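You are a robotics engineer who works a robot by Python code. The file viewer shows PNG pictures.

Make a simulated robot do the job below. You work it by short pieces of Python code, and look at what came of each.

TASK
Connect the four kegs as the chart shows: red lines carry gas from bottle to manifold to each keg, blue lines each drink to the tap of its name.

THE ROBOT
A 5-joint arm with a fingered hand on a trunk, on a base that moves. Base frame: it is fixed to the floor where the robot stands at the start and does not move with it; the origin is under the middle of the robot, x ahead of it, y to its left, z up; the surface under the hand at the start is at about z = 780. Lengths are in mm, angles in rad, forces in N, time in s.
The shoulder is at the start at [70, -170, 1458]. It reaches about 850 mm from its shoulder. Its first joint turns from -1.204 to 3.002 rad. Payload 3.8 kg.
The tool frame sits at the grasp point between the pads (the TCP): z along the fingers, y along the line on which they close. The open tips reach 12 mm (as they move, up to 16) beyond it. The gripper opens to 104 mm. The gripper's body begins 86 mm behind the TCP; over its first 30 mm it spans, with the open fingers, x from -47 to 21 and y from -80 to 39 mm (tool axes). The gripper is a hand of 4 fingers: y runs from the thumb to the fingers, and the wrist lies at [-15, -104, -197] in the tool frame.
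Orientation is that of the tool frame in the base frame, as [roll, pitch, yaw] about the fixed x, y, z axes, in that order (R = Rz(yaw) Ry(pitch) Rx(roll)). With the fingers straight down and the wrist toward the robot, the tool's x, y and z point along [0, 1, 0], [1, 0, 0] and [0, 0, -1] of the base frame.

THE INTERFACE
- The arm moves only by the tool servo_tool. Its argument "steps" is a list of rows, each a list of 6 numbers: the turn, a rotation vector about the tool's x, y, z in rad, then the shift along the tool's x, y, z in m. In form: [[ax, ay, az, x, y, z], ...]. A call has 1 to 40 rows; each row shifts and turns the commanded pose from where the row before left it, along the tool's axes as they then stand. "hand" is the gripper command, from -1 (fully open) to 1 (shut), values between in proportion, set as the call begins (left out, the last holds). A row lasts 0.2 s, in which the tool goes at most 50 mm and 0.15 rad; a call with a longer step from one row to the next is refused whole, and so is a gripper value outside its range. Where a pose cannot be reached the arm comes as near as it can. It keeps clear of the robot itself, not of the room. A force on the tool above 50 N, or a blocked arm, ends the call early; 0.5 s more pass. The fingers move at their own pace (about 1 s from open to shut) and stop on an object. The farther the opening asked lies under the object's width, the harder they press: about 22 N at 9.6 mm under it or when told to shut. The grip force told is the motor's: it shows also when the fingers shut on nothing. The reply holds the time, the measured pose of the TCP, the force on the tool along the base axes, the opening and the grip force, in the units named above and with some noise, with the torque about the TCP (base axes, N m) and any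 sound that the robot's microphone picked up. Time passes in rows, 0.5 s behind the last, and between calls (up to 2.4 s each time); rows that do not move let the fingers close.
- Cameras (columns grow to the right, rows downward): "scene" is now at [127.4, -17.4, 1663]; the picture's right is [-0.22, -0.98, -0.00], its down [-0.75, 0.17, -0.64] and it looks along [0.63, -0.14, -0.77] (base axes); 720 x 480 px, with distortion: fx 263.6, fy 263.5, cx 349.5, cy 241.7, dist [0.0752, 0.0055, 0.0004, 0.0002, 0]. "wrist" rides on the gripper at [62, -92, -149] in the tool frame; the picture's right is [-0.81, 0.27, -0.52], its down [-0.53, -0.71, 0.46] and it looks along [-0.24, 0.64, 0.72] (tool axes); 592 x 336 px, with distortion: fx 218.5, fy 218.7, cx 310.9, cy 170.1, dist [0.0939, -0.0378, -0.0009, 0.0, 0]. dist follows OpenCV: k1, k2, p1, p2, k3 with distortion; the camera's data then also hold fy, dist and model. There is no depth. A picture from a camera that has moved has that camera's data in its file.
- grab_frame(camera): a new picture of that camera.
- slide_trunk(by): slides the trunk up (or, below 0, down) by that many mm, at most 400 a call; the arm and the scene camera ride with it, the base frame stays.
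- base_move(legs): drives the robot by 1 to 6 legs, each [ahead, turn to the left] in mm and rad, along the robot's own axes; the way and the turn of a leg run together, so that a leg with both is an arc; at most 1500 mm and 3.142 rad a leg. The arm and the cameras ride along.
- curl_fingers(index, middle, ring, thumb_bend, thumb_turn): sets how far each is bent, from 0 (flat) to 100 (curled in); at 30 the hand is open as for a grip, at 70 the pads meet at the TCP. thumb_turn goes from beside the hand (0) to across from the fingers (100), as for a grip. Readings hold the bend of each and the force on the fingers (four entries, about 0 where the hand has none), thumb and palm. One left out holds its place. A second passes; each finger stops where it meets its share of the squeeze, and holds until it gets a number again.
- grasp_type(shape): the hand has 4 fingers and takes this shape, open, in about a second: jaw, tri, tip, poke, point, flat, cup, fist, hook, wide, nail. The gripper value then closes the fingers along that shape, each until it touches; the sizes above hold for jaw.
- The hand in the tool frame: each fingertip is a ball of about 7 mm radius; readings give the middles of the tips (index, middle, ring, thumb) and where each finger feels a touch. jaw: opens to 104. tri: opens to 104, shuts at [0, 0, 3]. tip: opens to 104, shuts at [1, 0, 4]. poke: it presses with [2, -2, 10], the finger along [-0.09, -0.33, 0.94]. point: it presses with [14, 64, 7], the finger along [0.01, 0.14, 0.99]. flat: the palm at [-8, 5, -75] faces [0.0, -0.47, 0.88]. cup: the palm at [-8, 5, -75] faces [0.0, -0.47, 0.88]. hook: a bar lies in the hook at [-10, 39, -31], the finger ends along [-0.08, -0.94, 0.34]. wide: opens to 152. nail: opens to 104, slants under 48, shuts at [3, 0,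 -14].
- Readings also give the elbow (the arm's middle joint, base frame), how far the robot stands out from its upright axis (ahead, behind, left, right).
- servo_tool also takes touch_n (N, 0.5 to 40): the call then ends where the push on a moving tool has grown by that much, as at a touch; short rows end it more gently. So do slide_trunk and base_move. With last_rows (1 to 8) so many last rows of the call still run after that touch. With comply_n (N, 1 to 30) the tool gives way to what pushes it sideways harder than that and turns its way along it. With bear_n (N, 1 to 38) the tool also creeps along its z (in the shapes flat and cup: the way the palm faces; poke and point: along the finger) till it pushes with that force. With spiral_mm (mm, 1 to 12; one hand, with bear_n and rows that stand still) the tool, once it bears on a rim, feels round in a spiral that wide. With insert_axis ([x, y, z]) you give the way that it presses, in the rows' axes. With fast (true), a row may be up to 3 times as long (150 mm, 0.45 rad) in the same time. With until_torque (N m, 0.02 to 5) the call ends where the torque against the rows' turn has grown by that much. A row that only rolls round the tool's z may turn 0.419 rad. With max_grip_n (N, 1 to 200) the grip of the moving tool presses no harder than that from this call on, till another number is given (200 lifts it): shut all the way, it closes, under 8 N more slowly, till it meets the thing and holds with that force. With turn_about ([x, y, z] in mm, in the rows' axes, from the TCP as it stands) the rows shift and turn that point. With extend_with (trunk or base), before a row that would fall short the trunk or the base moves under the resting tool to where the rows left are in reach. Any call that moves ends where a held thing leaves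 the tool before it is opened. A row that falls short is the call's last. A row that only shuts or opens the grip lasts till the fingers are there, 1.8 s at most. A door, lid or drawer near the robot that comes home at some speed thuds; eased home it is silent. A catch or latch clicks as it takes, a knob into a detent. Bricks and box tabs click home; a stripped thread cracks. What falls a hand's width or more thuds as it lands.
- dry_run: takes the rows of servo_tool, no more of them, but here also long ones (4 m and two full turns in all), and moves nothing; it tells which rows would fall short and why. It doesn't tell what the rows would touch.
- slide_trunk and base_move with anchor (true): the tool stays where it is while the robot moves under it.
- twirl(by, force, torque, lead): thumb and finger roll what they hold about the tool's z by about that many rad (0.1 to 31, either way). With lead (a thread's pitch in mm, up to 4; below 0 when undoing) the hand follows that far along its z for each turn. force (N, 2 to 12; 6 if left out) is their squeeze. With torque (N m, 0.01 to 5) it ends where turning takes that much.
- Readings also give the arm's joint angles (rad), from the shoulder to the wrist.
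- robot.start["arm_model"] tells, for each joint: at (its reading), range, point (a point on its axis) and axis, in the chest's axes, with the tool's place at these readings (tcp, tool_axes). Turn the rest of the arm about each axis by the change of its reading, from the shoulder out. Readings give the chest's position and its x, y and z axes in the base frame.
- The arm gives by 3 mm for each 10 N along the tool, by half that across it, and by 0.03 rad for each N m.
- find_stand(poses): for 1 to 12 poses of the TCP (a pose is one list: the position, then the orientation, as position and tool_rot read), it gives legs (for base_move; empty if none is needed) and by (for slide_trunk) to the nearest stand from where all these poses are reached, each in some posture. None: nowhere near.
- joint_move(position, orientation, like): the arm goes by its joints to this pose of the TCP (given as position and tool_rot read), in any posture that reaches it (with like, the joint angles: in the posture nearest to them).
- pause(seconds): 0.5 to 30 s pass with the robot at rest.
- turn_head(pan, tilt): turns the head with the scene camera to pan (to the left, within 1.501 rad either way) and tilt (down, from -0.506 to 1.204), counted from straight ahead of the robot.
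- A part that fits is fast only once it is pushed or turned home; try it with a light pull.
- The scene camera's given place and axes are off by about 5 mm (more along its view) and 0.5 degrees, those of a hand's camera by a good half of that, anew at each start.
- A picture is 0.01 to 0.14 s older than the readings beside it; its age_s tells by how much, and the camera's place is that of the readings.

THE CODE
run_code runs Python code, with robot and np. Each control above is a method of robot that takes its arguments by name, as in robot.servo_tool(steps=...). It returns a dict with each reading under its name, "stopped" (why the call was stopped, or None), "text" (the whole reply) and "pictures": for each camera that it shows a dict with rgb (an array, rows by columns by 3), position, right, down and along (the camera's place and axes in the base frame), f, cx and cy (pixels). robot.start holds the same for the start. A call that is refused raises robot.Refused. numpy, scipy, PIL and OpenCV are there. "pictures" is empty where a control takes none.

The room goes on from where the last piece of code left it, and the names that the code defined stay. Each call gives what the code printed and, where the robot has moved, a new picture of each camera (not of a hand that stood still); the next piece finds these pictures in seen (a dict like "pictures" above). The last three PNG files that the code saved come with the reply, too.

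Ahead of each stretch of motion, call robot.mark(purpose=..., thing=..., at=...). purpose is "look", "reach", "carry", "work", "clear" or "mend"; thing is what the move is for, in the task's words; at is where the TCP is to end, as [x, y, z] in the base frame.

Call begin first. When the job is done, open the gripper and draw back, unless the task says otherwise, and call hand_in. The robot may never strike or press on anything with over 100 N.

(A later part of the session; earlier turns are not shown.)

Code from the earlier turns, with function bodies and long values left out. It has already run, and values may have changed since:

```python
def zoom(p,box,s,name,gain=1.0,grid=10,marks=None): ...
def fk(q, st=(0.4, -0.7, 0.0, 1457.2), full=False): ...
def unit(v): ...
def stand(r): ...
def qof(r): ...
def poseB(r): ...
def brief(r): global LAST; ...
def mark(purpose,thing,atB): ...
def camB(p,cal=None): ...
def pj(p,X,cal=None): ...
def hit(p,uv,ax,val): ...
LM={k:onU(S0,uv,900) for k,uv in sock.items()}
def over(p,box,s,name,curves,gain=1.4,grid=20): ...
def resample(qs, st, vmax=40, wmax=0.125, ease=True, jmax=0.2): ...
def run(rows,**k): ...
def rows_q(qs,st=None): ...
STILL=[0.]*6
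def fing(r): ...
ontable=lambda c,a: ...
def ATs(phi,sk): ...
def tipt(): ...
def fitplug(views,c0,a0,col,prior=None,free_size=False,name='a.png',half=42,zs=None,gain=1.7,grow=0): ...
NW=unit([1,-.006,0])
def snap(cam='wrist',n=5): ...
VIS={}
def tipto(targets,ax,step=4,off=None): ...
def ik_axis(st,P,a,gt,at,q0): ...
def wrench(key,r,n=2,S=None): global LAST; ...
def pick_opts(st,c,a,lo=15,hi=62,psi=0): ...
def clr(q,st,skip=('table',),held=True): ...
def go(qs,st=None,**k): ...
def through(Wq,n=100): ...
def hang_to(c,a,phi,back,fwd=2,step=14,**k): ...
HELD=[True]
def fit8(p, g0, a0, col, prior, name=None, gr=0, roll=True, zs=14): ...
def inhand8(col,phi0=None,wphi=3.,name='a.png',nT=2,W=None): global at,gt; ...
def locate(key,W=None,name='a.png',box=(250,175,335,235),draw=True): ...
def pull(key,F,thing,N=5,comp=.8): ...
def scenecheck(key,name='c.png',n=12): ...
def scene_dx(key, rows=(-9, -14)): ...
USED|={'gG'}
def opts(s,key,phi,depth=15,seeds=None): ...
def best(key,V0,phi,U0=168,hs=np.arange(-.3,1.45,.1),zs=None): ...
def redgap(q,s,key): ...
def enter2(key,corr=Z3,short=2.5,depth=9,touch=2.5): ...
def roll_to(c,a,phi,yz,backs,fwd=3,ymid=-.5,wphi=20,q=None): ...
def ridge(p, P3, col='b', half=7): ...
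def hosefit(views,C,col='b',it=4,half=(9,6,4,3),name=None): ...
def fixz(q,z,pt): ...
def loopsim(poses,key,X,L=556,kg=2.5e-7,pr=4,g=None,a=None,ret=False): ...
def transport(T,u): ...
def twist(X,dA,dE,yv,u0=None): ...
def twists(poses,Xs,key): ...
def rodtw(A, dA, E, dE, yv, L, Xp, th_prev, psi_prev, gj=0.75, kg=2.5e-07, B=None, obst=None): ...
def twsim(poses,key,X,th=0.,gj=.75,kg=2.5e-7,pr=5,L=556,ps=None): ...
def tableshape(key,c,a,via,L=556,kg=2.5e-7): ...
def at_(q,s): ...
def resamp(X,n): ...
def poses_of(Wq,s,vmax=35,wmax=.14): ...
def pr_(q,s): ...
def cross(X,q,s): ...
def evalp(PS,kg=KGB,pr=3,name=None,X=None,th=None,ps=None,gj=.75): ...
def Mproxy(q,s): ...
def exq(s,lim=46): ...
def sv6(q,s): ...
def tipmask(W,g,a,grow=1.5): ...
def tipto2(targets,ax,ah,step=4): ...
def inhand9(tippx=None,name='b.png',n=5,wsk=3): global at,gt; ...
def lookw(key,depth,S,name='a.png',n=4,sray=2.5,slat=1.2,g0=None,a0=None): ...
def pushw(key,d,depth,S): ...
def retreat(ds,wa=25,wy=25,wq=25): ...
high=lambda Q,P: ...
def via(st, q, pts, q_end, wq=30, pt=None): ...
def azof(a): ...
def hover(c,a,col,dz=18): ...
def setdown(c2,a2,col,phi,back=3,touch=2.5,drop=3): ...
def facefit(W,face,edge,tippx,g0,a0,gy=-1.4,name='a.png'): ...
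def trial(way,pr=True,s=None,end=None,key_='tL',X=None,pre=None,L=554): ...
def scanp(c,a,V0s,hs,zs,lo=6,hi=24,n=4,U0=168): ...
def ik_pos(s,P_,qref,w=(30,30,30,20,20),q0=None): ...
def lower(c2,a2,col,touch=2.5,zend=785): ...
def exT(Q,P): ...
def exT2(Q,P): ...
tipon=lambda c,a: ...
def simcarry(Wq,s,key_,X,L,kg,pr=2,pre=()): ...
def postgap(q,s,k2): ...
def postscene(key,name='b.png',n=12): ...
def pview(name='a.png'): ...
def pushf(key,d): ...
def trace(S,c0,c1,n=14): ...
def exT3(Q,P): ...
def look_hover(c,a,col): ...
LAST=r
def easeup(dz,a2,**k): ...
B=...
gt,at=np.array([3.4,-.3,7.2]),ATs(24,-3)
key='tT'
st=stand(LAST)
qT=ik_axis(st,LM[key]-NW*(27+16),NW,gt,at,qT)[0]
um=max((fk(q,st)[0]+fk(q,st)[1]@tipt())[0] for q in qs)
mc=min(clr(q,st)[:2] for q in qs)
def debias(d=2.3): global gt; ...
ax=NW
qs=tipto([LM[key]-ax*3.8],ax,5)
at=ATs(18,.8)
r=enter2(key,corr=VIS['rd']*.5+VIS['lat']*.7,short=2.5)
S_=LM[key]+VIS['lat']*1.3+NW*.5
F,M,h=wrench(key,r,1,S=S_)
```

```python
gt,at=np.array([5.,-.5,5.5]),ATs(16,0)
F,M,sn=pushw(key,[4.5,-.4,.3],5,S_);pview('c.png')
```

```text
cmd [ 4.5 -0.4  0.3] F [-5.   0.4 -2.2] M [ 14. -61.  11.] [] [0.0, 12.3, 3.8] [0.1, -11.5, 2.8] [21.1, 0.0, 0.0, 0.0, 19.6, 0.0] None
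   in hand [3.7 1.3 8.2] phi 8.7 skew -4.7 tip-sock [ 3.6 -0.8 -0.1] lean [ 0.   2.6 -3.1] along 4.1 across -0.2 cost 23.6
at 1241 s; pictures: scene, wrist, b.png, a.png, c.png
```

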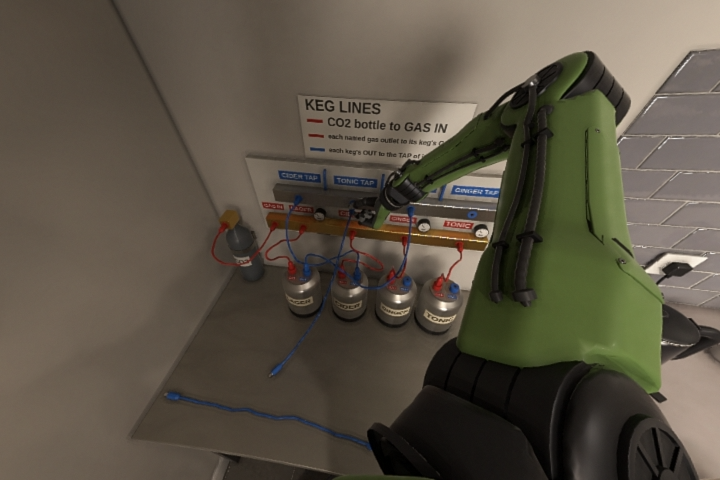

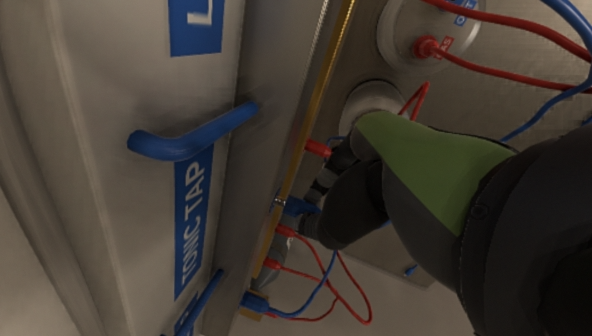

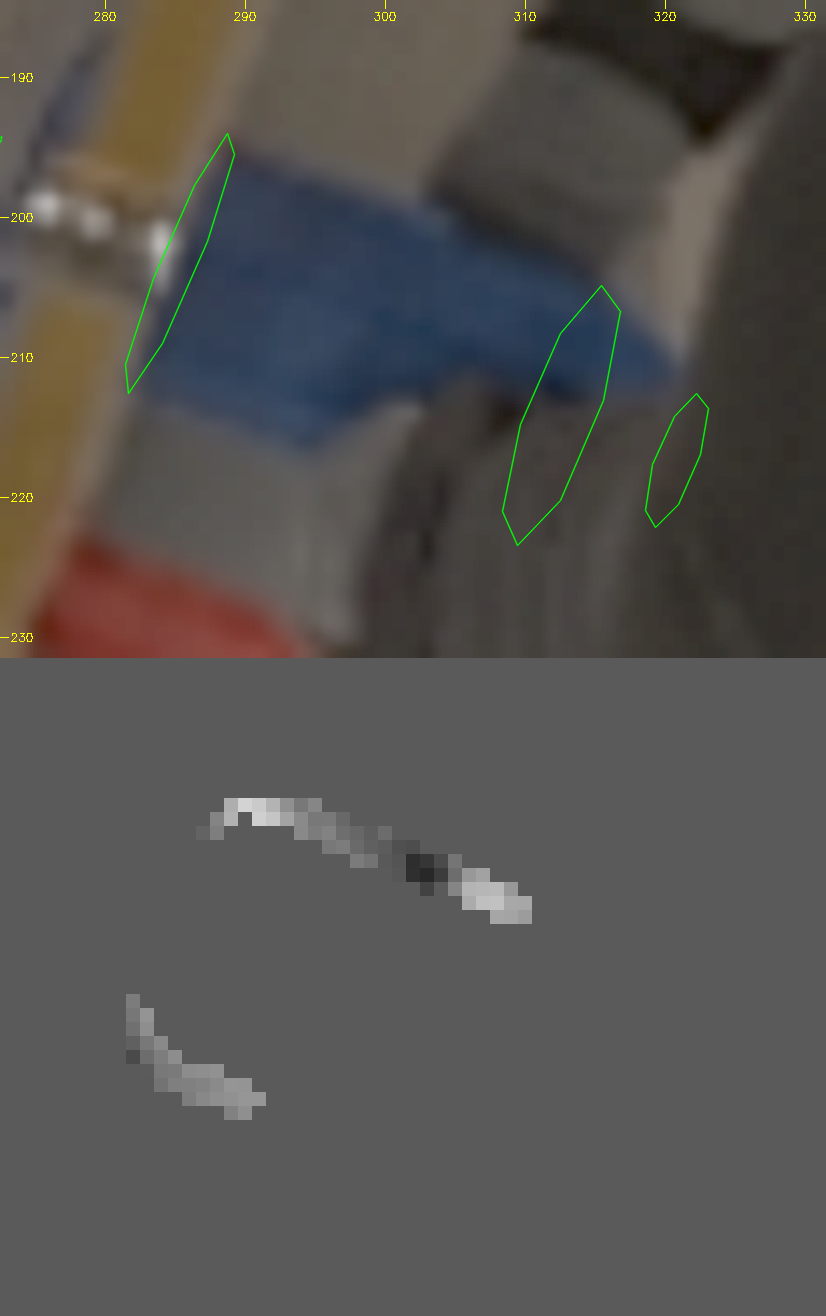

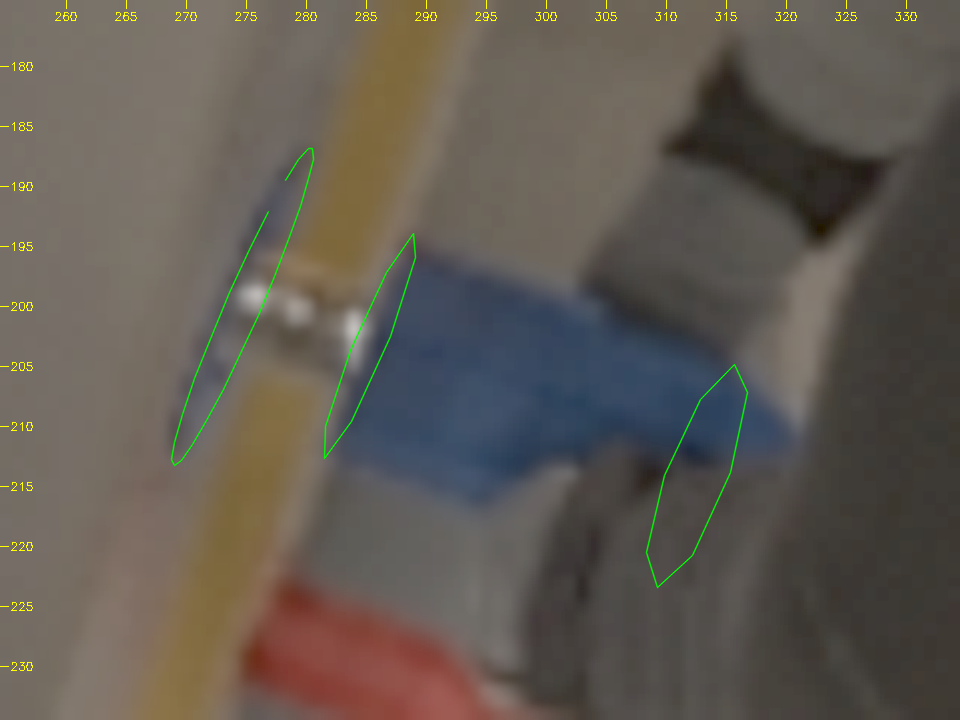

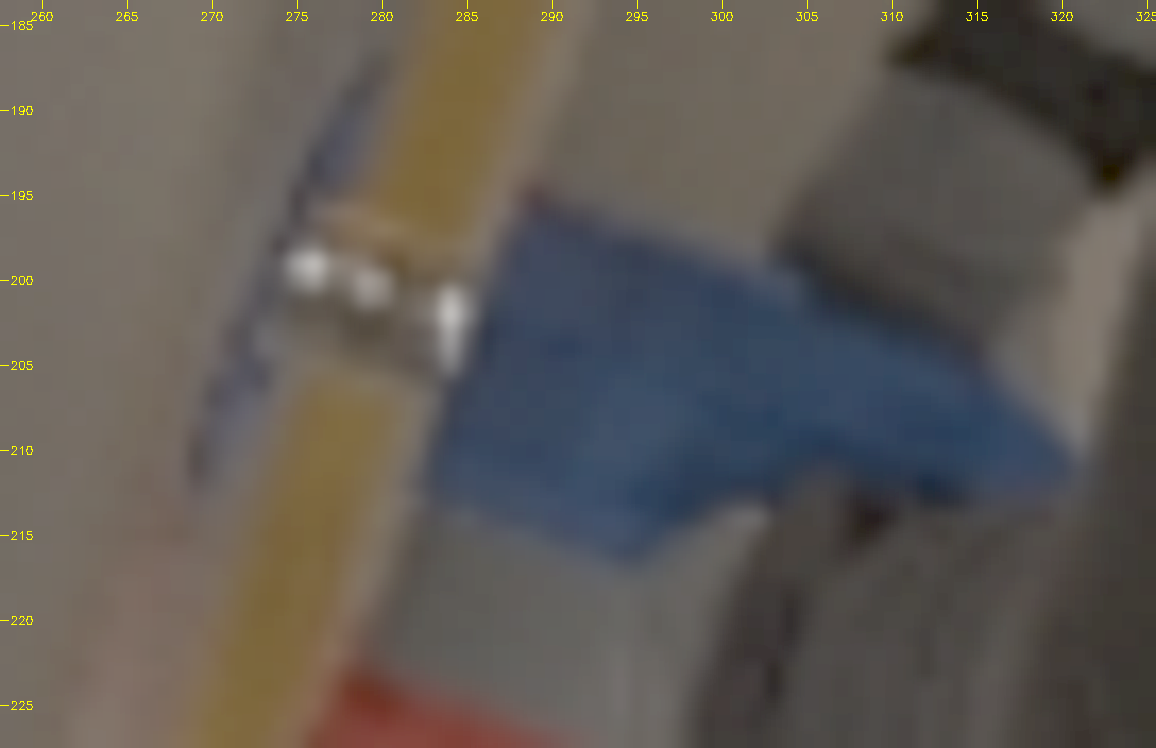

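```python
F,M,sn=pushw(key,[4.5,-.7,2.0],6.5,S_);pview('c.png')
```

```text
cmd [ 4.5 -0.7  2. ] F [-6.9  0.6 -2. ] M [28.  1. -5.] [] [0.8, 12.6, 2.8] [0.1, -11.5, 2.8] [21.1, 0.0, 0.0, 0.0, 19.0, 0.1] None
   in hand [3.3 1.1 7.7] phi 9.6 skew -4.3 tip-sock [ 6.5 -1.   0.2] lean [ 0.   2.1 -2.6] along 3.3 across -0.2 cost 10.0
at 1243 s; pictures: scene, wrist, b.png, a.png, c.png
```

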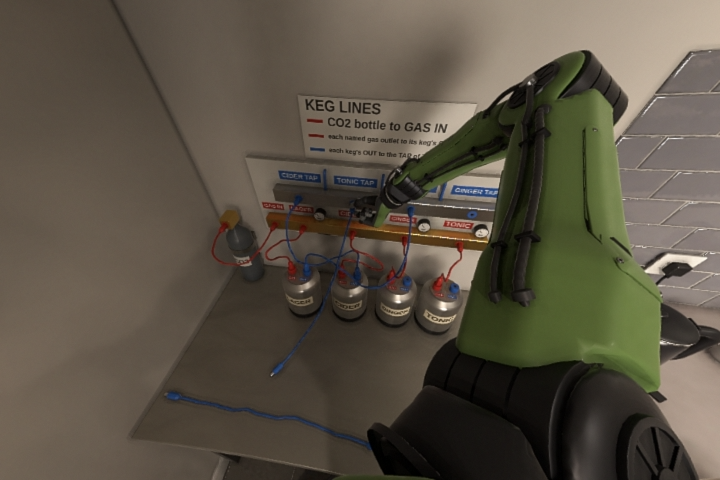

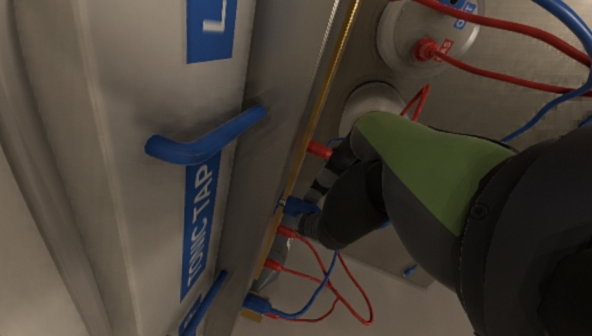

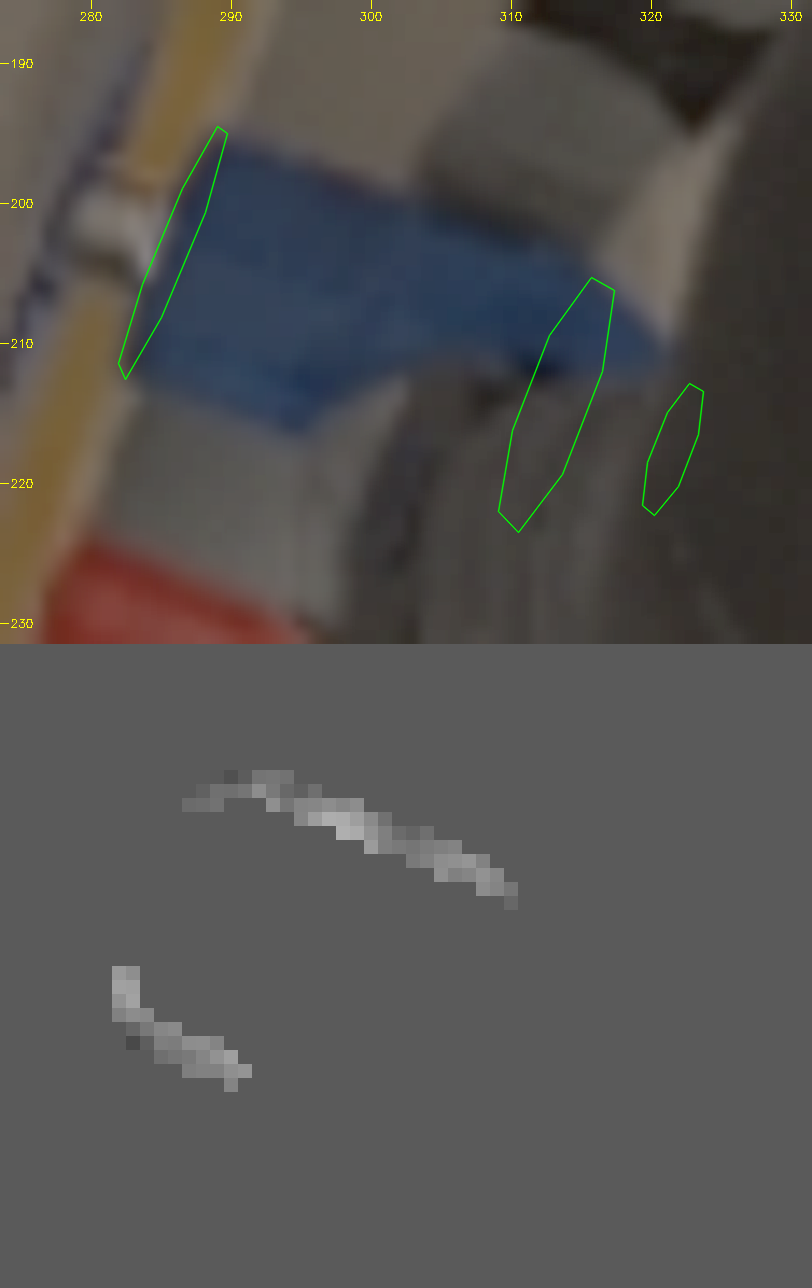

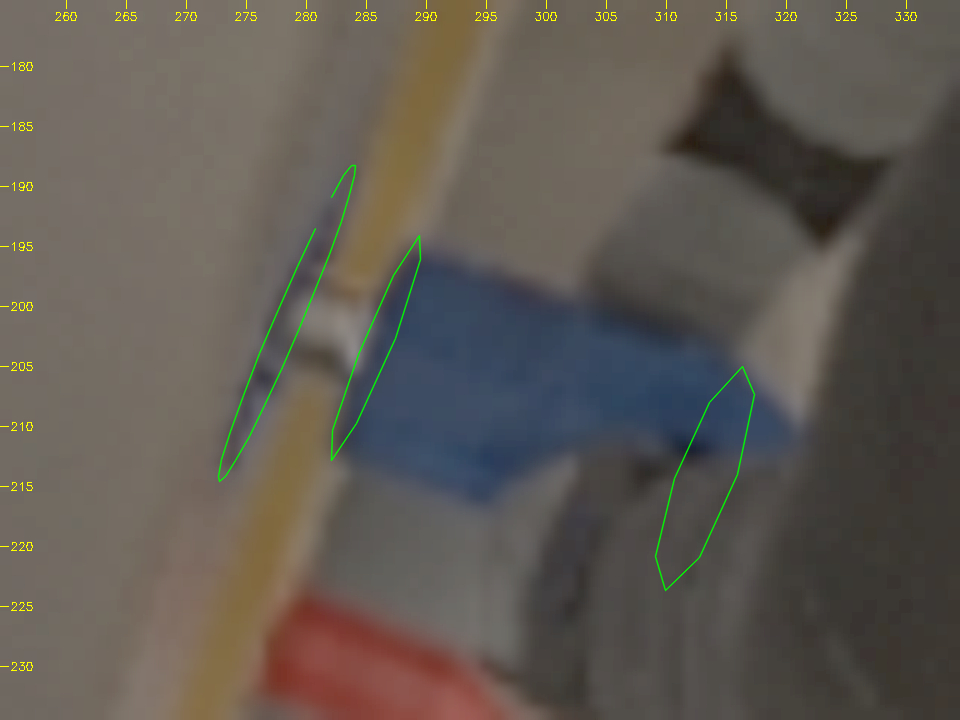

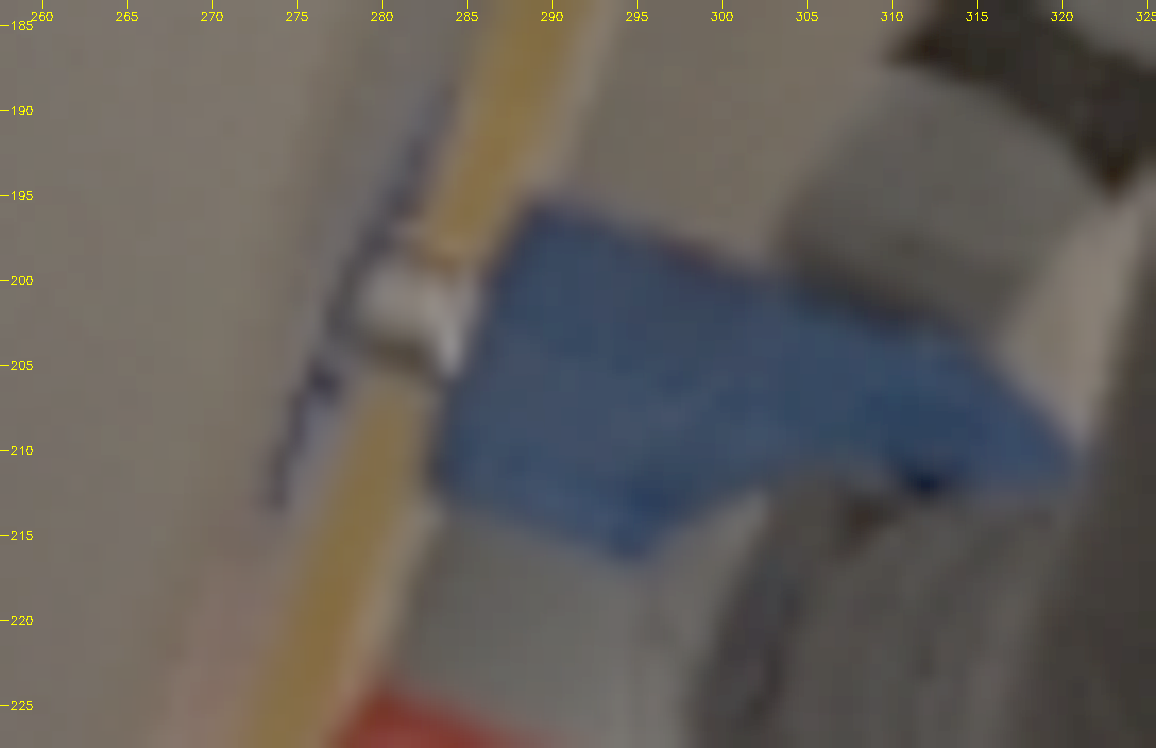

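```python
import time,inspect
print(key,S_,HELD,USED)
brief(LAST)
```

```text
tT [ 919.441 -166.687 1203.57 ] [True] {'kLg', 'gC', 'gT', 'kCo', 'gL', 'kCg', 'kTg', 'gasin', 'tC', 'tL', 'kGg', 'gG', 'kLo', 'bot'}
t=1243.1 stop=None P=[ 892.  -169.8 1203.6] F=[-6.5  1.  -2.2] T=[0.02 0.06 0.06] w=12.6 gf=21.9 q=[-0.857  2.082  1.543  0.218 -1.45 ] st=[ 168.454 -300.786    0.858 1472.4  ]
    ['mean force: [-6.75, 1.47, -1.99]', 'touch: [[0.9, 9.2, 3.1], -, -, [-0.6, -7.2, 2.4]]']
at 1243 s; pictures: none, as the robot has not moved
```

```python
mark('work','blue line plug into TONIC tap',poseB(LAST)[0]+np.array([8,0,0]))
F,M,sn=pushw(key,[6,-1,1.3],8,S_);print(sn)
```

```text
cmd [ 6.  -1.   1.3] F [-12.2  -0.2  -3.4] M [ 38.  -6. -32.] [] [0.8, 12.6, 2.8] [-1.5, -10.9, 1.4] [21.1, 0.1, 0.0, 0.0, 18.8, 0.0] None
   in hand [2.  1.6 8.1] phi 21.2 skew 0.0 tip-sock [ 8.3  4.1 -3.3] lean [-0.  -1.2  0.2] along -0.9 across -0.7 cost 15.0
False
at 1245 s; pictures: scene, wrist, b.png, a.png
```

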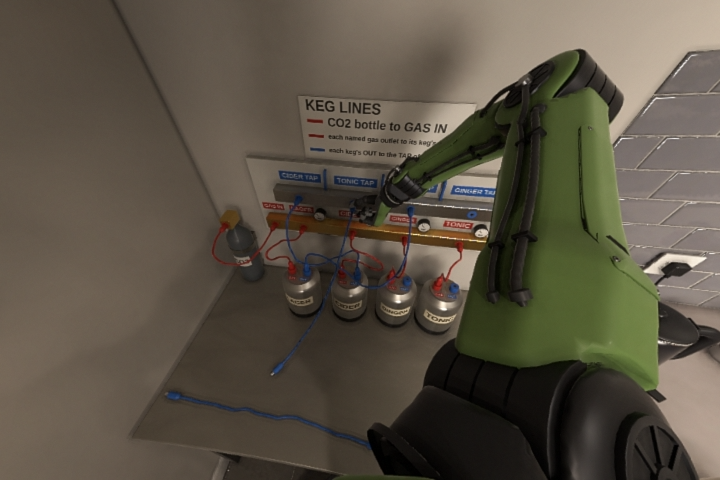

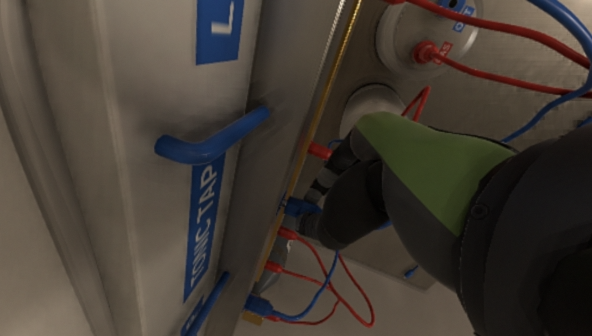

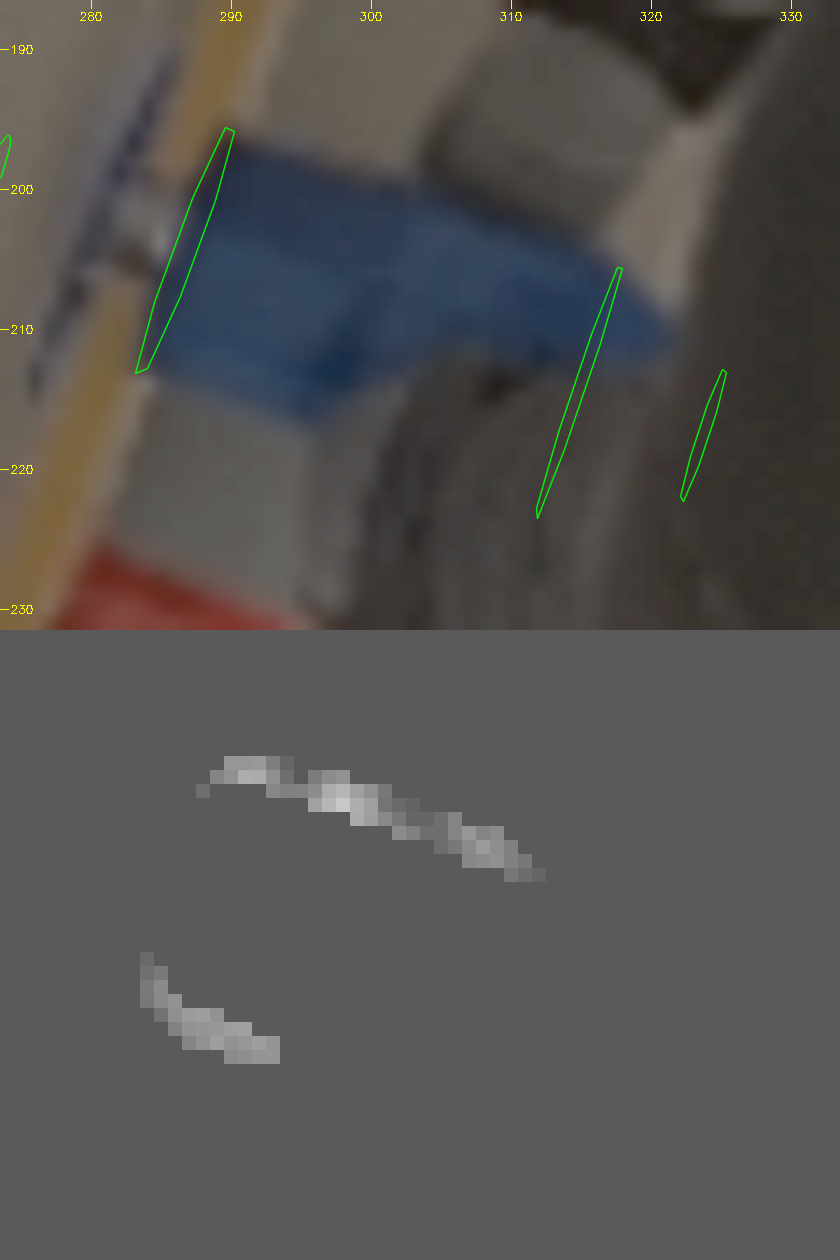

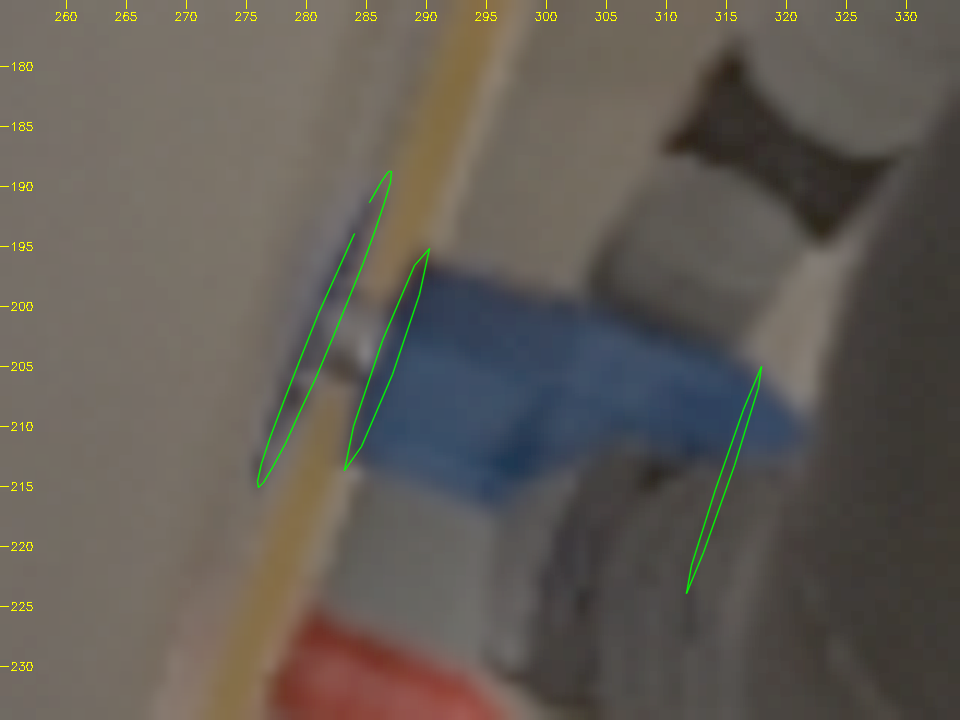

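```python
F,M,sn=pushw(key,[4.2,-.2,-.6],10,S_);print(sn)
```

```text
cmd [ 4.2 -0.2 -0.6] F [-11.9   0.5  -0.7] M [  0.  43. -12.] ['heard: snap'] [0.8, 12.6, 2.8] [-1.5, -10.9, 1.4] [20.3, 0.0, 0.0, 0.1, 19.8, 0.1] None
   in hand [1.8 1.3 7.6] phi 7.6 skew -4.4 tip-sock [11.7 -1.4  1. ] lean [ 0.   2.2 -2.4] along 3.3 across 0.1 cost 12.3
True
at 1247 s; pictures: scene, wrist, b.png, a.png
```

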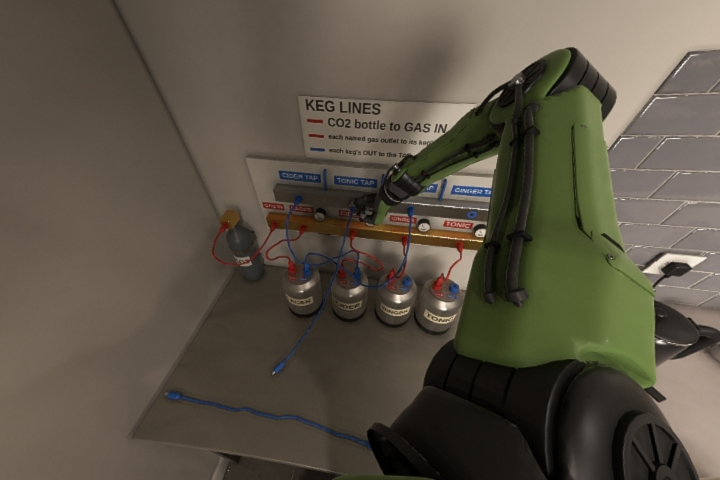

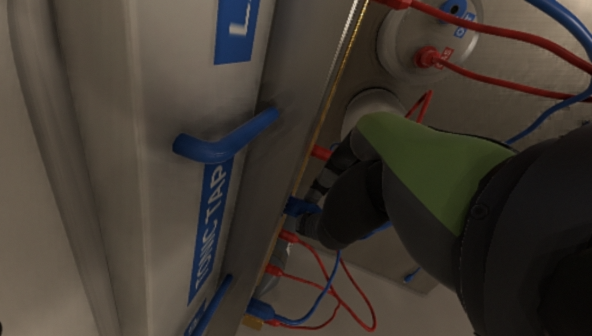

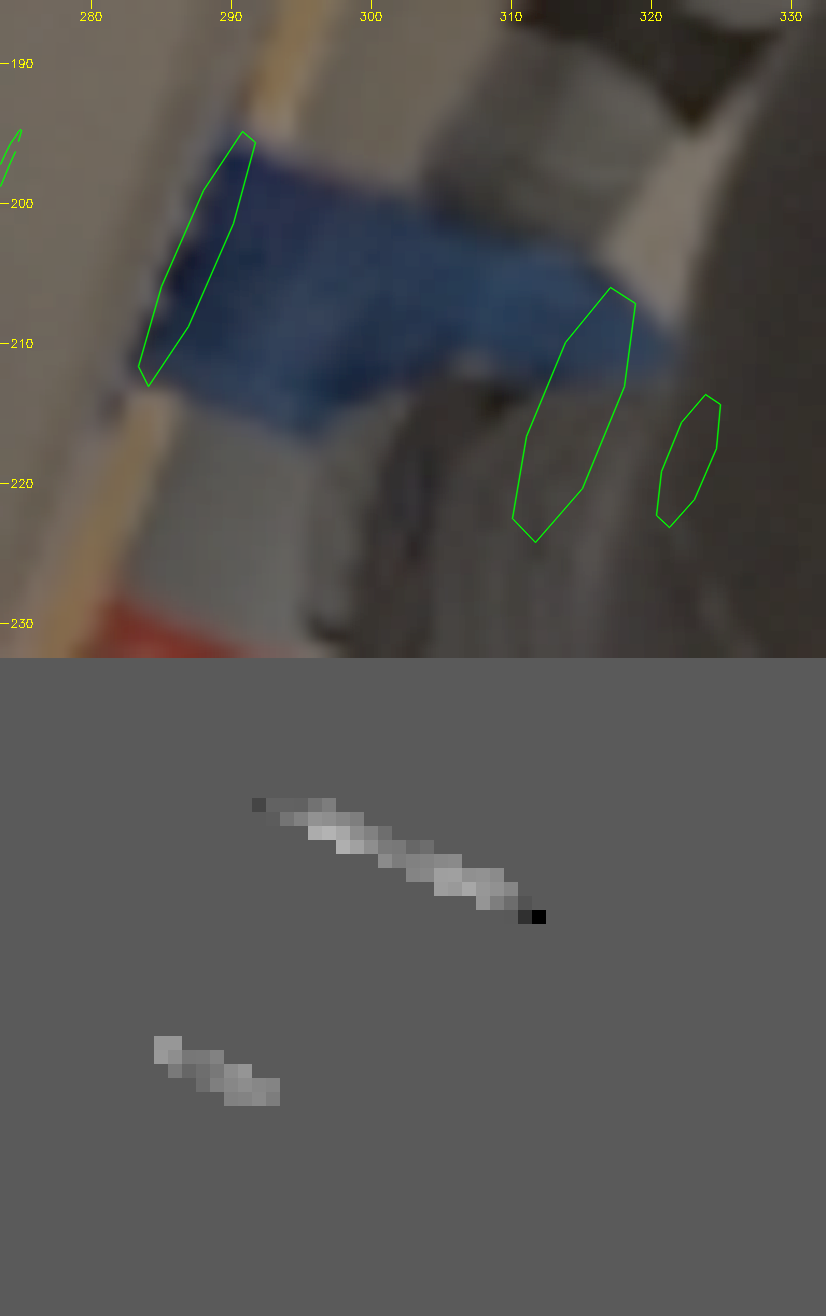

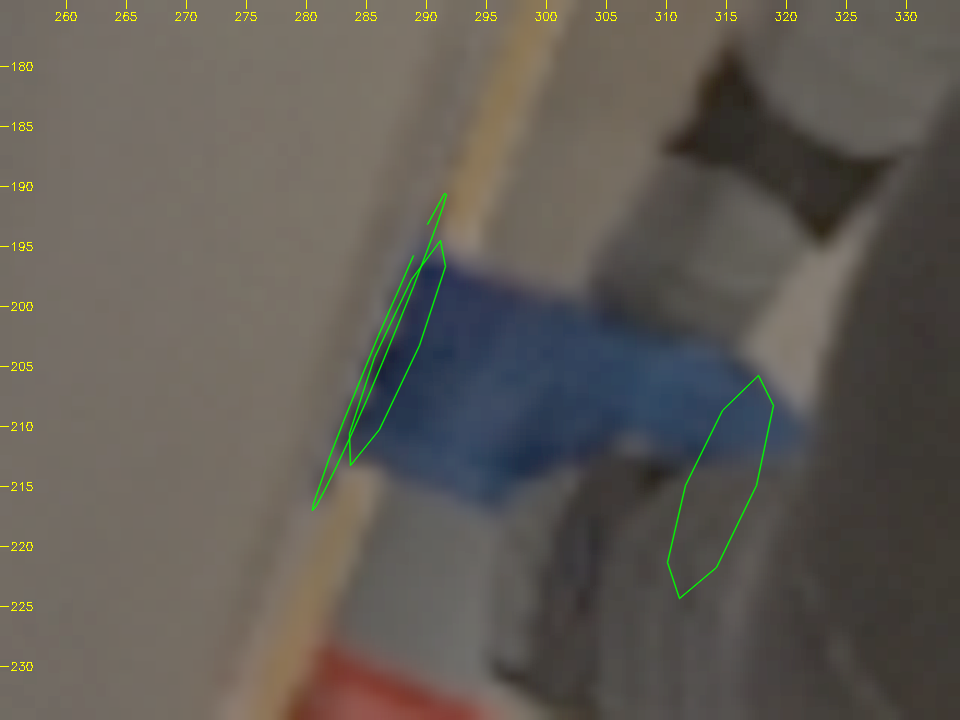

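```python
ok=pull(key,F,'blue line plug in TONIC tap',N=4.5,comp=.68);print(ok)
```

```text
pull [ 2.5  1.8 -0.1] moved [-2.   1.2  1.5] [] 19.0
True
at 1248 s; pictures: scene, wrist, a.png
```

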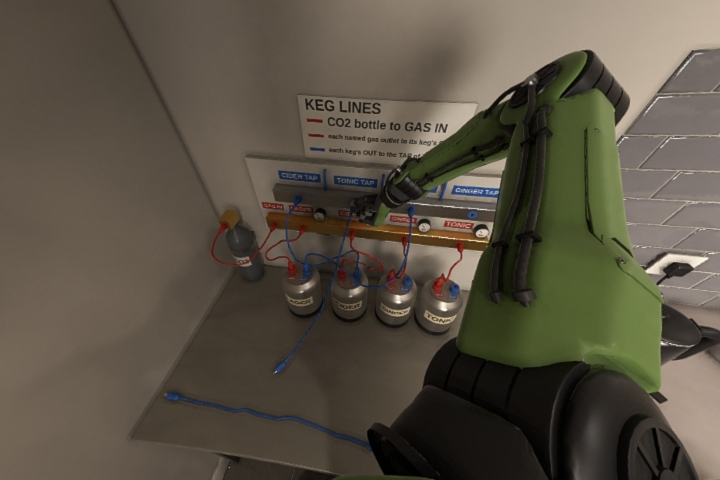

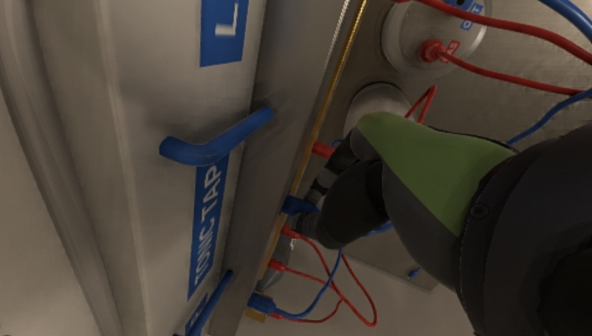

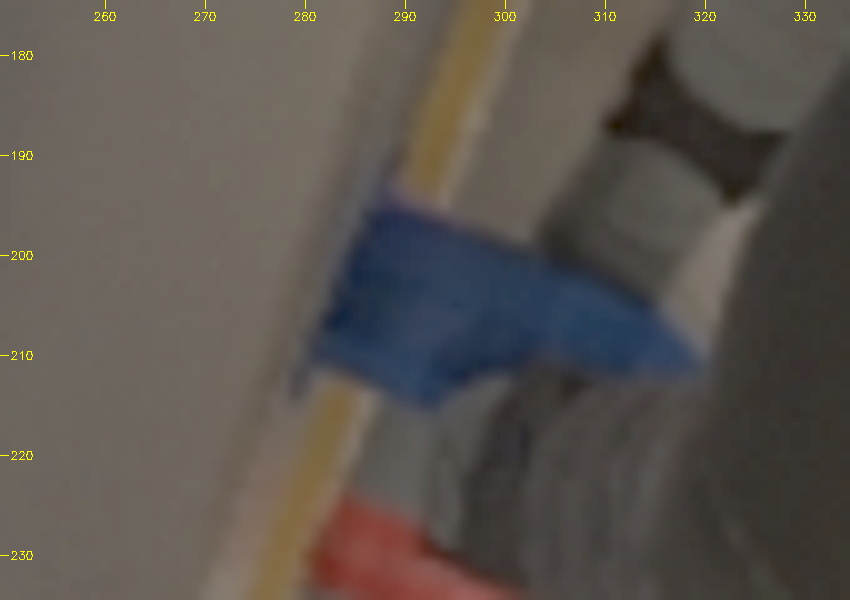

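```python
USED.add('tT')
p,R=poseB(LAST)
mark('clear','blue line plug in TONIC tap',p-R[:,2]*26-NW*4)
qs=retreat([-R[:,2]*12,-R[:,2]*26-NW*4],wa=25,wy=25,wq=30);run([STILL]*2+rows_q(qs),hand=.35);HELD[0]=False
brief(LAST)
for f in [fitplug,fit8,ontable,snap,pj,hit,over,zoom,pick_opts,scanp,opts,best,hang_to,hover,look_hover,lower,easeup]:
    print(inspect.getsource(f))
```

```text
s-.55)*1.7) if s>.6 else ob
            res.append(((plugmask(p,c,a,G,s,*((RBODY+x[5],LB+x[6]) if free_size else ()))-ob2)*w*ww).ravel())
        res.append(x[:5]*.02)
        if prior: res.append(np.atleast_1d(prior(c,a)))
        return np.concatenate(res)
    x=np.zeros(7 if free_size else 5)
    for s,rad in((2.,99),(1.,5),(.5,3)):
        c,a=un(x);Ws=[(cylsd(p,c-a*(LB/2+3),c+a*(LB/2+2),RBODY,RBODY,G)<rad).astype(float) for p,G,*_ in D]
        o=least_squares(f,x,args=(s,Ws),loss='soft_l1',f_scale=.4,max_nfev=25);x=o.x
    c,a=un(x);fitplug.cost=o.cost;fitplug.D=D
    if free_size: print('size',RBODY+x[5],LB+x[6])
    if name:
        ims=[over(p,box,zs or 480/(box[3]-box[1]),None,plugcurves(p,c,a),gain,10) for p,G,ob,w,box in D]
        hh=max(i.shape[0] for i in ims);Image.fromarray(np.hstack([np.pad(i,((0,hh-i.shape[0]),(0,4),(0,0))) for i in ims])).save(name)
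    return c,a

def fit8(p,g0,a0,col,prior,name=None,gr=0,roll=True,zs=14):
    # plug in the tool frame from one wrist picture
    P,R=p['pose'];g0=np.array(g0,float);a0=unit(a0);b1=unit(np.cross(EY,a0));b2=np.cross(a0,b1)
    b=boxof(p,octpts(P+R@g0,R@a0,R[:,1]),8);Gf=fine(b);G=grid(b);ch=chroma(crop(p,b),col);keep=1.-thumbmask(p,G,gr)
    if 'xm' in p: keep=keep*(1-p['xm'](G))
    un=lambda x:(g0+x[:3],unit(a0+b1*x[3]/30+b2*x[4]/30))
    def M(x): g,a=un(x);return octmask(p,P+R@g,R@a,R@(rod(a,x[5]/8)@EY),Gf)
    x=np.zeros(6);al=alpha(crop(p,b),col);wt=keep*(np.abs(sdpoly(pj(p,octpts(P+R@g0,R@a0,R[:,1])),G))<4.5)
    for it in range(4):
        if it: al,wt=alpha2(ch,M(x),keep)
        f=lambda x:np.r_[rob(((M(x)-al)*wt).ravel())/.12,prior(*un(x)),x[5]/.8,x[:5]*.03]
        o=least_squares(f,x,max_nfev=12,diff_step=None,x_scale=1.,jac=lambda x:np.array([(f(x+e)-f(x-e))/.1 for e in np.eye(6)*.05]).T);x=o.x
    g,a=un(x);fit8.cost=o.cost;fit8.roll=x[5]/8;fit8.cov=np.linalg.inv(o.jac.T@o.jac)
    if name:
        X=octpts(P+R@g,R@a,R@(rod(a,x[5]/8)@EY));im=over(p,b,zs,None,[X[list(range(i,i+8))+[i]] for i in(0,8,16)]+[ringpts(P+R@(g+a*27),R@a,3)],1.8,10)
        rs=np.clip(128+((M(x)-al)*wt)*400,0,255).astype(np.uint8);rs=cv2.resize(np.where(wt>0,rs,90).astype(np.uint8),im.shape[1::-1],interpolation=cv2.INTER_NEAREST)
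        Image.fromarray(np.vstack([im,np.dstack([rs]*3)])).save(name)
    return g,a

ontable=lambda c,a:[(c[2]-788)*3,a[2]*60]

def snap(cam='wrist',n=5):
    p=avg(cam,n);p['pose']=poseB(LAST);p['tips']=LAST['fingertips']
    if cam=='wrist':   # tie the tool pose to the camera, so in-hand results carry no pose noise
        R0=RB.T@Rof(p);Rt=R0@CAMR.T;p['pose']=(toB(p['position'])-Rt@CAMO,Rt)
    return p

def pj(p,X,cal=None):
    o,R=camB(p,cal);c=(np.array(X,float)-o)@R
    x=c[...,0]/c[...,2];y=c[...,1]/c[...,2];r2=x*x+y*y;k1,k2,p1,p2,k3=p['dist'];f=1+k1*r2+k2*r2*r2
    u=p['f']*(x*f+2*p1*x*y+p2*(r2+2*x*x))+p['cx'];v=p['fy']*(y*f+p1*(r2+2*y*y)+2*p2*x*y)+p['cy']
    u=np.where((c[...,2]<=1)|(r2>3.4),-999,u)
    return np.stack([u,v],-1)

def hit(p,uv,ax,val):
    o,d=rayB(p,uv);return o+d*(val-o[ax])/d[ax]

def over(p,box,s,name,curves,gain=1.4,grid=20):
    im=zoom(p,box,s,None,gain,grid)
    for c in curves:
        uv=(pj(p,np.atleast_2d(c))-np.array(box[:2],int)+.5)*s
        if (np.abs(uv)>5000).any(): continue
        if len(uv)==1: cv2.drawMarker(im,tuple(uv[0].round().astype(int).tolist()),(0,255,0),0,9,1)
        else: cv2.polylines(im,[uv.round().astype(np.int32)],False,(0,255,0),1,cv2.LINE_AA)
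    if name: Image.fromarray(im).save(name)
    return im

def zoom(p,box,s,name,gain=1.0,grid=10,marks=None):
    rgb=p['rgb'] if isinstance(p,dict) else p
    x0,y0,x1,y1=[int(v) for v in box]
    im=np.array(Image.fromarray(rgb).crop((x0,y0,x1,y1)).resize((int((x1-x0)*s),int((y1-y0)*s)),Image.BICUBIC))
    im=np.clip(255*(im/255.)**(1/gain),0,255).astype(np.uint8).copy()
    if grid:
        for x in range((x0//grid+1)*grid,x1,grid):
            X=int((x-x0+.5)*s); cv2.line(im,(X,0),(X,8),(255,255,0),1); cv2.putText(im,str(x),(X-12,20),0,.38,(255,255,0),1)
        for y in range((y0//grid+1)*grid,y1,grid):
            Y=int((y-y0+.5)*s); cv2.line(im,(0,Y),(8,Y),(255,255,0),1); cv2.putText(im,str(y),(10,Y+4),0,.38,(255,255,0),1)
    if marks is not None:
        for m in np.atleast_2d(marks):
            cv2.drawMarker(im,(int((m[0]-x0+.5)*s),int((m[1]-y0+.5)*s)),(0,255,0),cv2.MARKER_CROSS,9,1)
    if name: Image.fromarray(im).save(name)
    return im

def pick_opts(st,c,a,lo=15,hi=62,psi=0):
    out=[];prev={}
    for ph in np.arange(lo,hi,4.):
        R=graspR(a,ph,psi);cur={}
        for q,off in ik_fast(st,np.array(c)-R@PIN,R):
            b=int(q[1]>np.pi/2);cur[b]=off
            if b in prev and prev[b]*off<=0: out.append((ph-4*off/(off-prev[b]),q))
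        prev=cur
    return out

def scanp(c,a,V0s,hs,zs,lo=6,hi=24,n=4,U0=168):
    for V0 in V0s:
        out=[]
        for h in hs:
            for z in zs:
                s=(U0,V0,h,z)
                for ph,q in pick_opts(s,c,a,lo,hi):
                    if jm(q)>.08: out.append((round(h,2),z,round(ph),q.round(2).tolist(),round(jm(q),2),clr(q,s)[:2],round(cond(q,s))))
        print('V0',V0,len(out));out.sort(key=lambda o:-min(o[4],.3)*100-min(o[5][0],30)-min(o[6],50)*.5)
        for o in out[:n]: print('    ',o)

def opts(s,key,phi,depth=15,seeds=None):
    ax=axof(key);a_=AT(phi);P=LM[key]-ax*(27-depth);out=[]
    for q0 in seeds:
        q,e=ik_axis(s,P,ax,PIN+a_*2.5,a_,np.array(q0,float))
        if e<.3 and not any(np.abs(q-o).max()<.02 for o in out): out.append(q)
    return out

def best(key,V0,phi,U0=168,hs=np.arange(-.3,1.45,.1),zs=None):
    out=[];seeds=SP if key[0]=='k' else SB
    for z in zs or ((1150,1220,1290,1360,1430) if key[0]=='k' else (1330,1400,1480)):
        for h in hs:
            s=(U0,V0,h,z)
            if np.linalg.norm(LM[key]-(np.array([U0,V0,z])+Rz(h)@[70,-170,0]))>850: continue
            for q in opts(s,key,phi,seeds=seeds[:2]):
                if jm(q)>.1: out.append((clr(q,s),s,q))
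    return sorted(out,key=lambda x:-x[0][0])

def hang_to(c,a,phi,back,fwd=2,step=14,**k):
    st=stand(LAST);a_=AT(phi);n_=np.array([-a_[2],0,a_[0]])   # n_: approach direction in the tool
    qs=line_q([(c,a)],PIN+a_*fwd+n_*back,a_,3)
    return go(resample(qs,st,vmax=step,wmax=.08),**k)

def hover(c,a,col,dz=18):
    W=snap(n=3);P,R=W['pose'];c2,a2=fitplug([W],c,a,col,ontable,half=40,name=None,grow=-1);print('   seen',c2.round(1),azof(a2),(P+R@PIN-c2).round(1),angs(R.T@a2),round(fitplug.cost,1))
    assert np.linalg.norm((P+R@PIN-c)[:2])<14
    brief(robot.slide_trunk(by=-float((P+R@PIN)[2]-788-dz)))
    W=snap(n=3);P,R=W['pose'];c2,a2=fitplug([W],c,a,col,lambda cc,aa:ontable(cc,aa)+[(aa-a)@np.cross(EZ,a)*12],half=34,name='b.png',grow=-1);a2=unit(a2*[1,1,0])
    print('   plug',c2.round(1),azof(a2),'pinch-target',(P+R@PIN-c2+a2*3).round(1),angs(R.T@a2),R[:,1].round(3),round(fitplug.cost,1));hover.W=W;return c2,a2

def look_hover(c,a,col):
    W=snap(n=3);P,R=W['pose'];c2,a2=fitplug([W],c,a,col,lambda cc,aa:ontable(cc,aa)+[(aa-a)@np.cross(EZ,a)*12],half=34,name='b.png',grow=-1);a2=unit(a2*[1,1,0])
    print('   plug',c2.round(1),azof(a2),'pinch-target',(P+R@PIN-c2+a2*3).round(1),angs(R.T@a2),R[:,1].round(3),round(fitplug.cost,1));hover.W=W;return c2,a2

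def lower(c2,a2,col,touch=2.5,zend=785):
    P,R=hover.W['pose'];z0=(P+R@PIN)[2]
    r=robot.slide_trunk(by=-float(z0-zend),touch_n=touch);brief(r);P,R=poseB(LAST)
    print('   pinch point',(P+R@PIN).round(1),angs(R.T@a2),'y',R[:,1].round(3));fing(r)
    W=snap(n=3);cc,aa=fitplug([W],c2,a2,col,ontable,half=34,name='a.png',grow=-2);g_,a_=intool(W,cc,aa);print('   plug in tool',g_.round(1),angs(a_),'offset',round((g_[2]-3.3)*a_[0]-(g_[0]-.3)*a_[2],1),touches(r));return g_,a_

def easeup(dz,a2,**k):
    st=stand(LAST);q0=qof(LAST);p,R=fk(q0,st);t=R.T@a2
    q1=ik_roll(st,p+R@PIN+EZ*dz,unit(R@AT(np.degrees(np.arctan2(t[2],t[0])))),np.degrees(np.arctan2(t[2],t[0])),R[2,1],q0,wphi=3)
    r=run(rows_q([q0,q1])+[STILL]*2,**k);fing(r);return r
at 1251 s; pictures: scene, wrist
```

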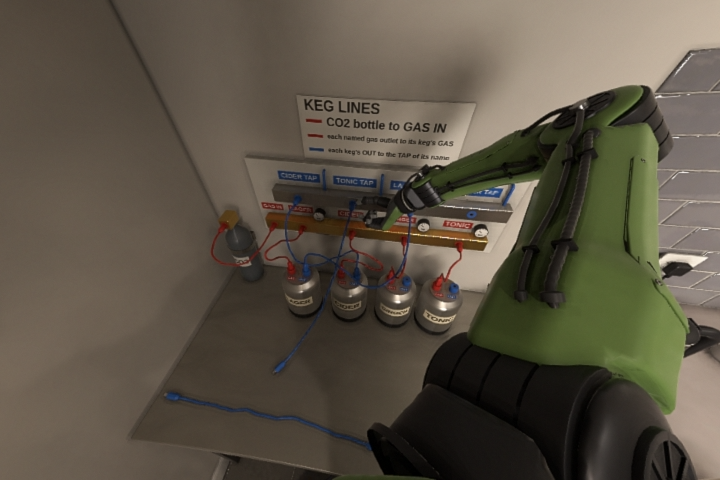

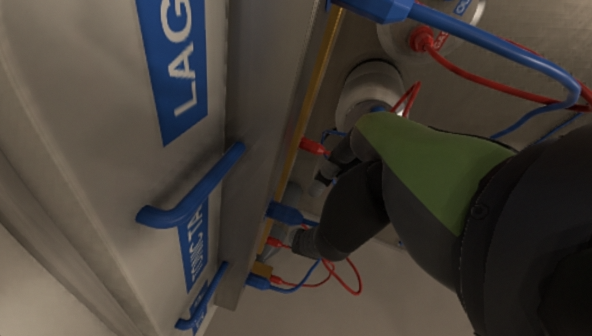

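```python
import linecache,re
ks=sorted([k for k in linecache.cache if re.match(r'.*code\d+',k)],key=lambda k:int(re.findall(r'\d+',k)[-1]))
print(len(ks),ks[-3:])
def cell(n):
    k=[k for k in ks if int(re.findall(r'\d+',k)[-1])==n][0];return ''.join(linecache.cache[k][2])
S=snap('scene',6)
zoom(S,(240,180,400,400),4,'a.png',1.7,10)
zoom(S,(256,350,300,390),18,'b.png',1.8,5)
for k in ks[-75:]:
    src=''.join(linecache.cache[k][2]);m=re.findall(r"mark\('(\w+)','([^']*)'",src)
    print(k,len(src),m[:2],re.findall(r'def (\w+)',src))
```

```text
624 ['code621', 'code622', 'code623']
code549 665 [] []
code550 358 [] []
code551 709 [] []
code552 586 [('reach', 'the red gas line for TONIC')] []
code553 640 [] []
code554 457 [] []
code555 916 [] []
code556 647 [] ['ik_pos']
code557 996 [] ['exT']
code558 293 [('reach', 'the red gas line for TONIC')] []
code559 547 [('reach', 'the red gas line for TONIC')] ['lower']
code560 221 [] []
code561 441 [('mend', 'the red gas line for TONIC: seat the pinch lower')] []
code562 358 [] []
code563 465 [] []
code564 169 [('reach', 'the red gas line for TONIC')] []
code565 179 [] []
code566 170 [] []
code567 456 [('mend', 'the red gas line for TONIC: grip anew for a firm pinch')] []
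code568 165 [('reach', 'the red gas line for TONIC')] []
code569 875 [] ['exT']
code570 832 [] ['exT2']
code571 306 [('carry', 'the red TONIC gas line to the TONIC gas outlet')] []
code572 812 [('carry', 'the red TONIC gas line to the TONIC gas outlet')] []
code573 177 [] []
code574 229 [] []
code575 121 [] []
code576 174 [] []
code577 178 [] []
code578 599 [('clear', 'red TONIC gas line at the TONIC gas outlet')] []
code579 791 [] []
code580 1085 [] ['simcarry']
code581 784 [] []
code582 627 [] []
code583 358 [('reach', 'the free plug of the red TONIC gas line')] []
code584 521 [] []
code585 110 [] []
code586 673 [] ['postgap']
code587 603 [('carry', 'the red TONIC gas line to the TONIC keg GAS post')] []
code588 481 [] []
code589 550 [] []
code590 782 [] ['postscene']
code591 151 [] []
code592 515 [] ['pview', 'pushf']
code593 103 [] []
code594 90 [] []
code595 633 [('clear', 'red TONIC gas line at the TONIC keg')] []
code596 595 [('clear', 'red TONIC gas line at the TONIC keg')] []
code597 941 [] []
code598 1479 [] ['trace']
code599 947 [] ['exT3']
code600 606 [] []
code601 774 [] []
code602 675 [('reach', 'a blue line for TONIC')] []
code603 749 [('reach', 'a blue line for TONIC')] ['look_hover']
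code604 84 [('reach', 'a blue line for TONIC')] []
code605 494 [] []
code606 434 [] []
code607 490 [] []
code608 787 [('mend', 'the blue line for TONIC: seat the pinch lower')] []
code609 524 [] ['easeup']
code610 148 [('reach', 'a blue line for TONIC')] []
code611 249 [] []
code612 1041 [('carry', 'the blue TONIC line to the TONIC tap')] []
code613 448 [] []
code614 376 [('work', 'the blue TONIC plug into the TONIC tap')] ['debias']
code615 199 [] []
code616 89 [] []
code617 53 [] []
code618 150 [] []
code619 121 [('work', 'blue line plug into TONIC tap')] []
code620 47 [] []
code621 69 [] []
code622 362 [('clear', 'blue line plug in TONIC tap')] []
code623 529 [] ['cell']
at 1251 s; pictures: a.png, b.png
```

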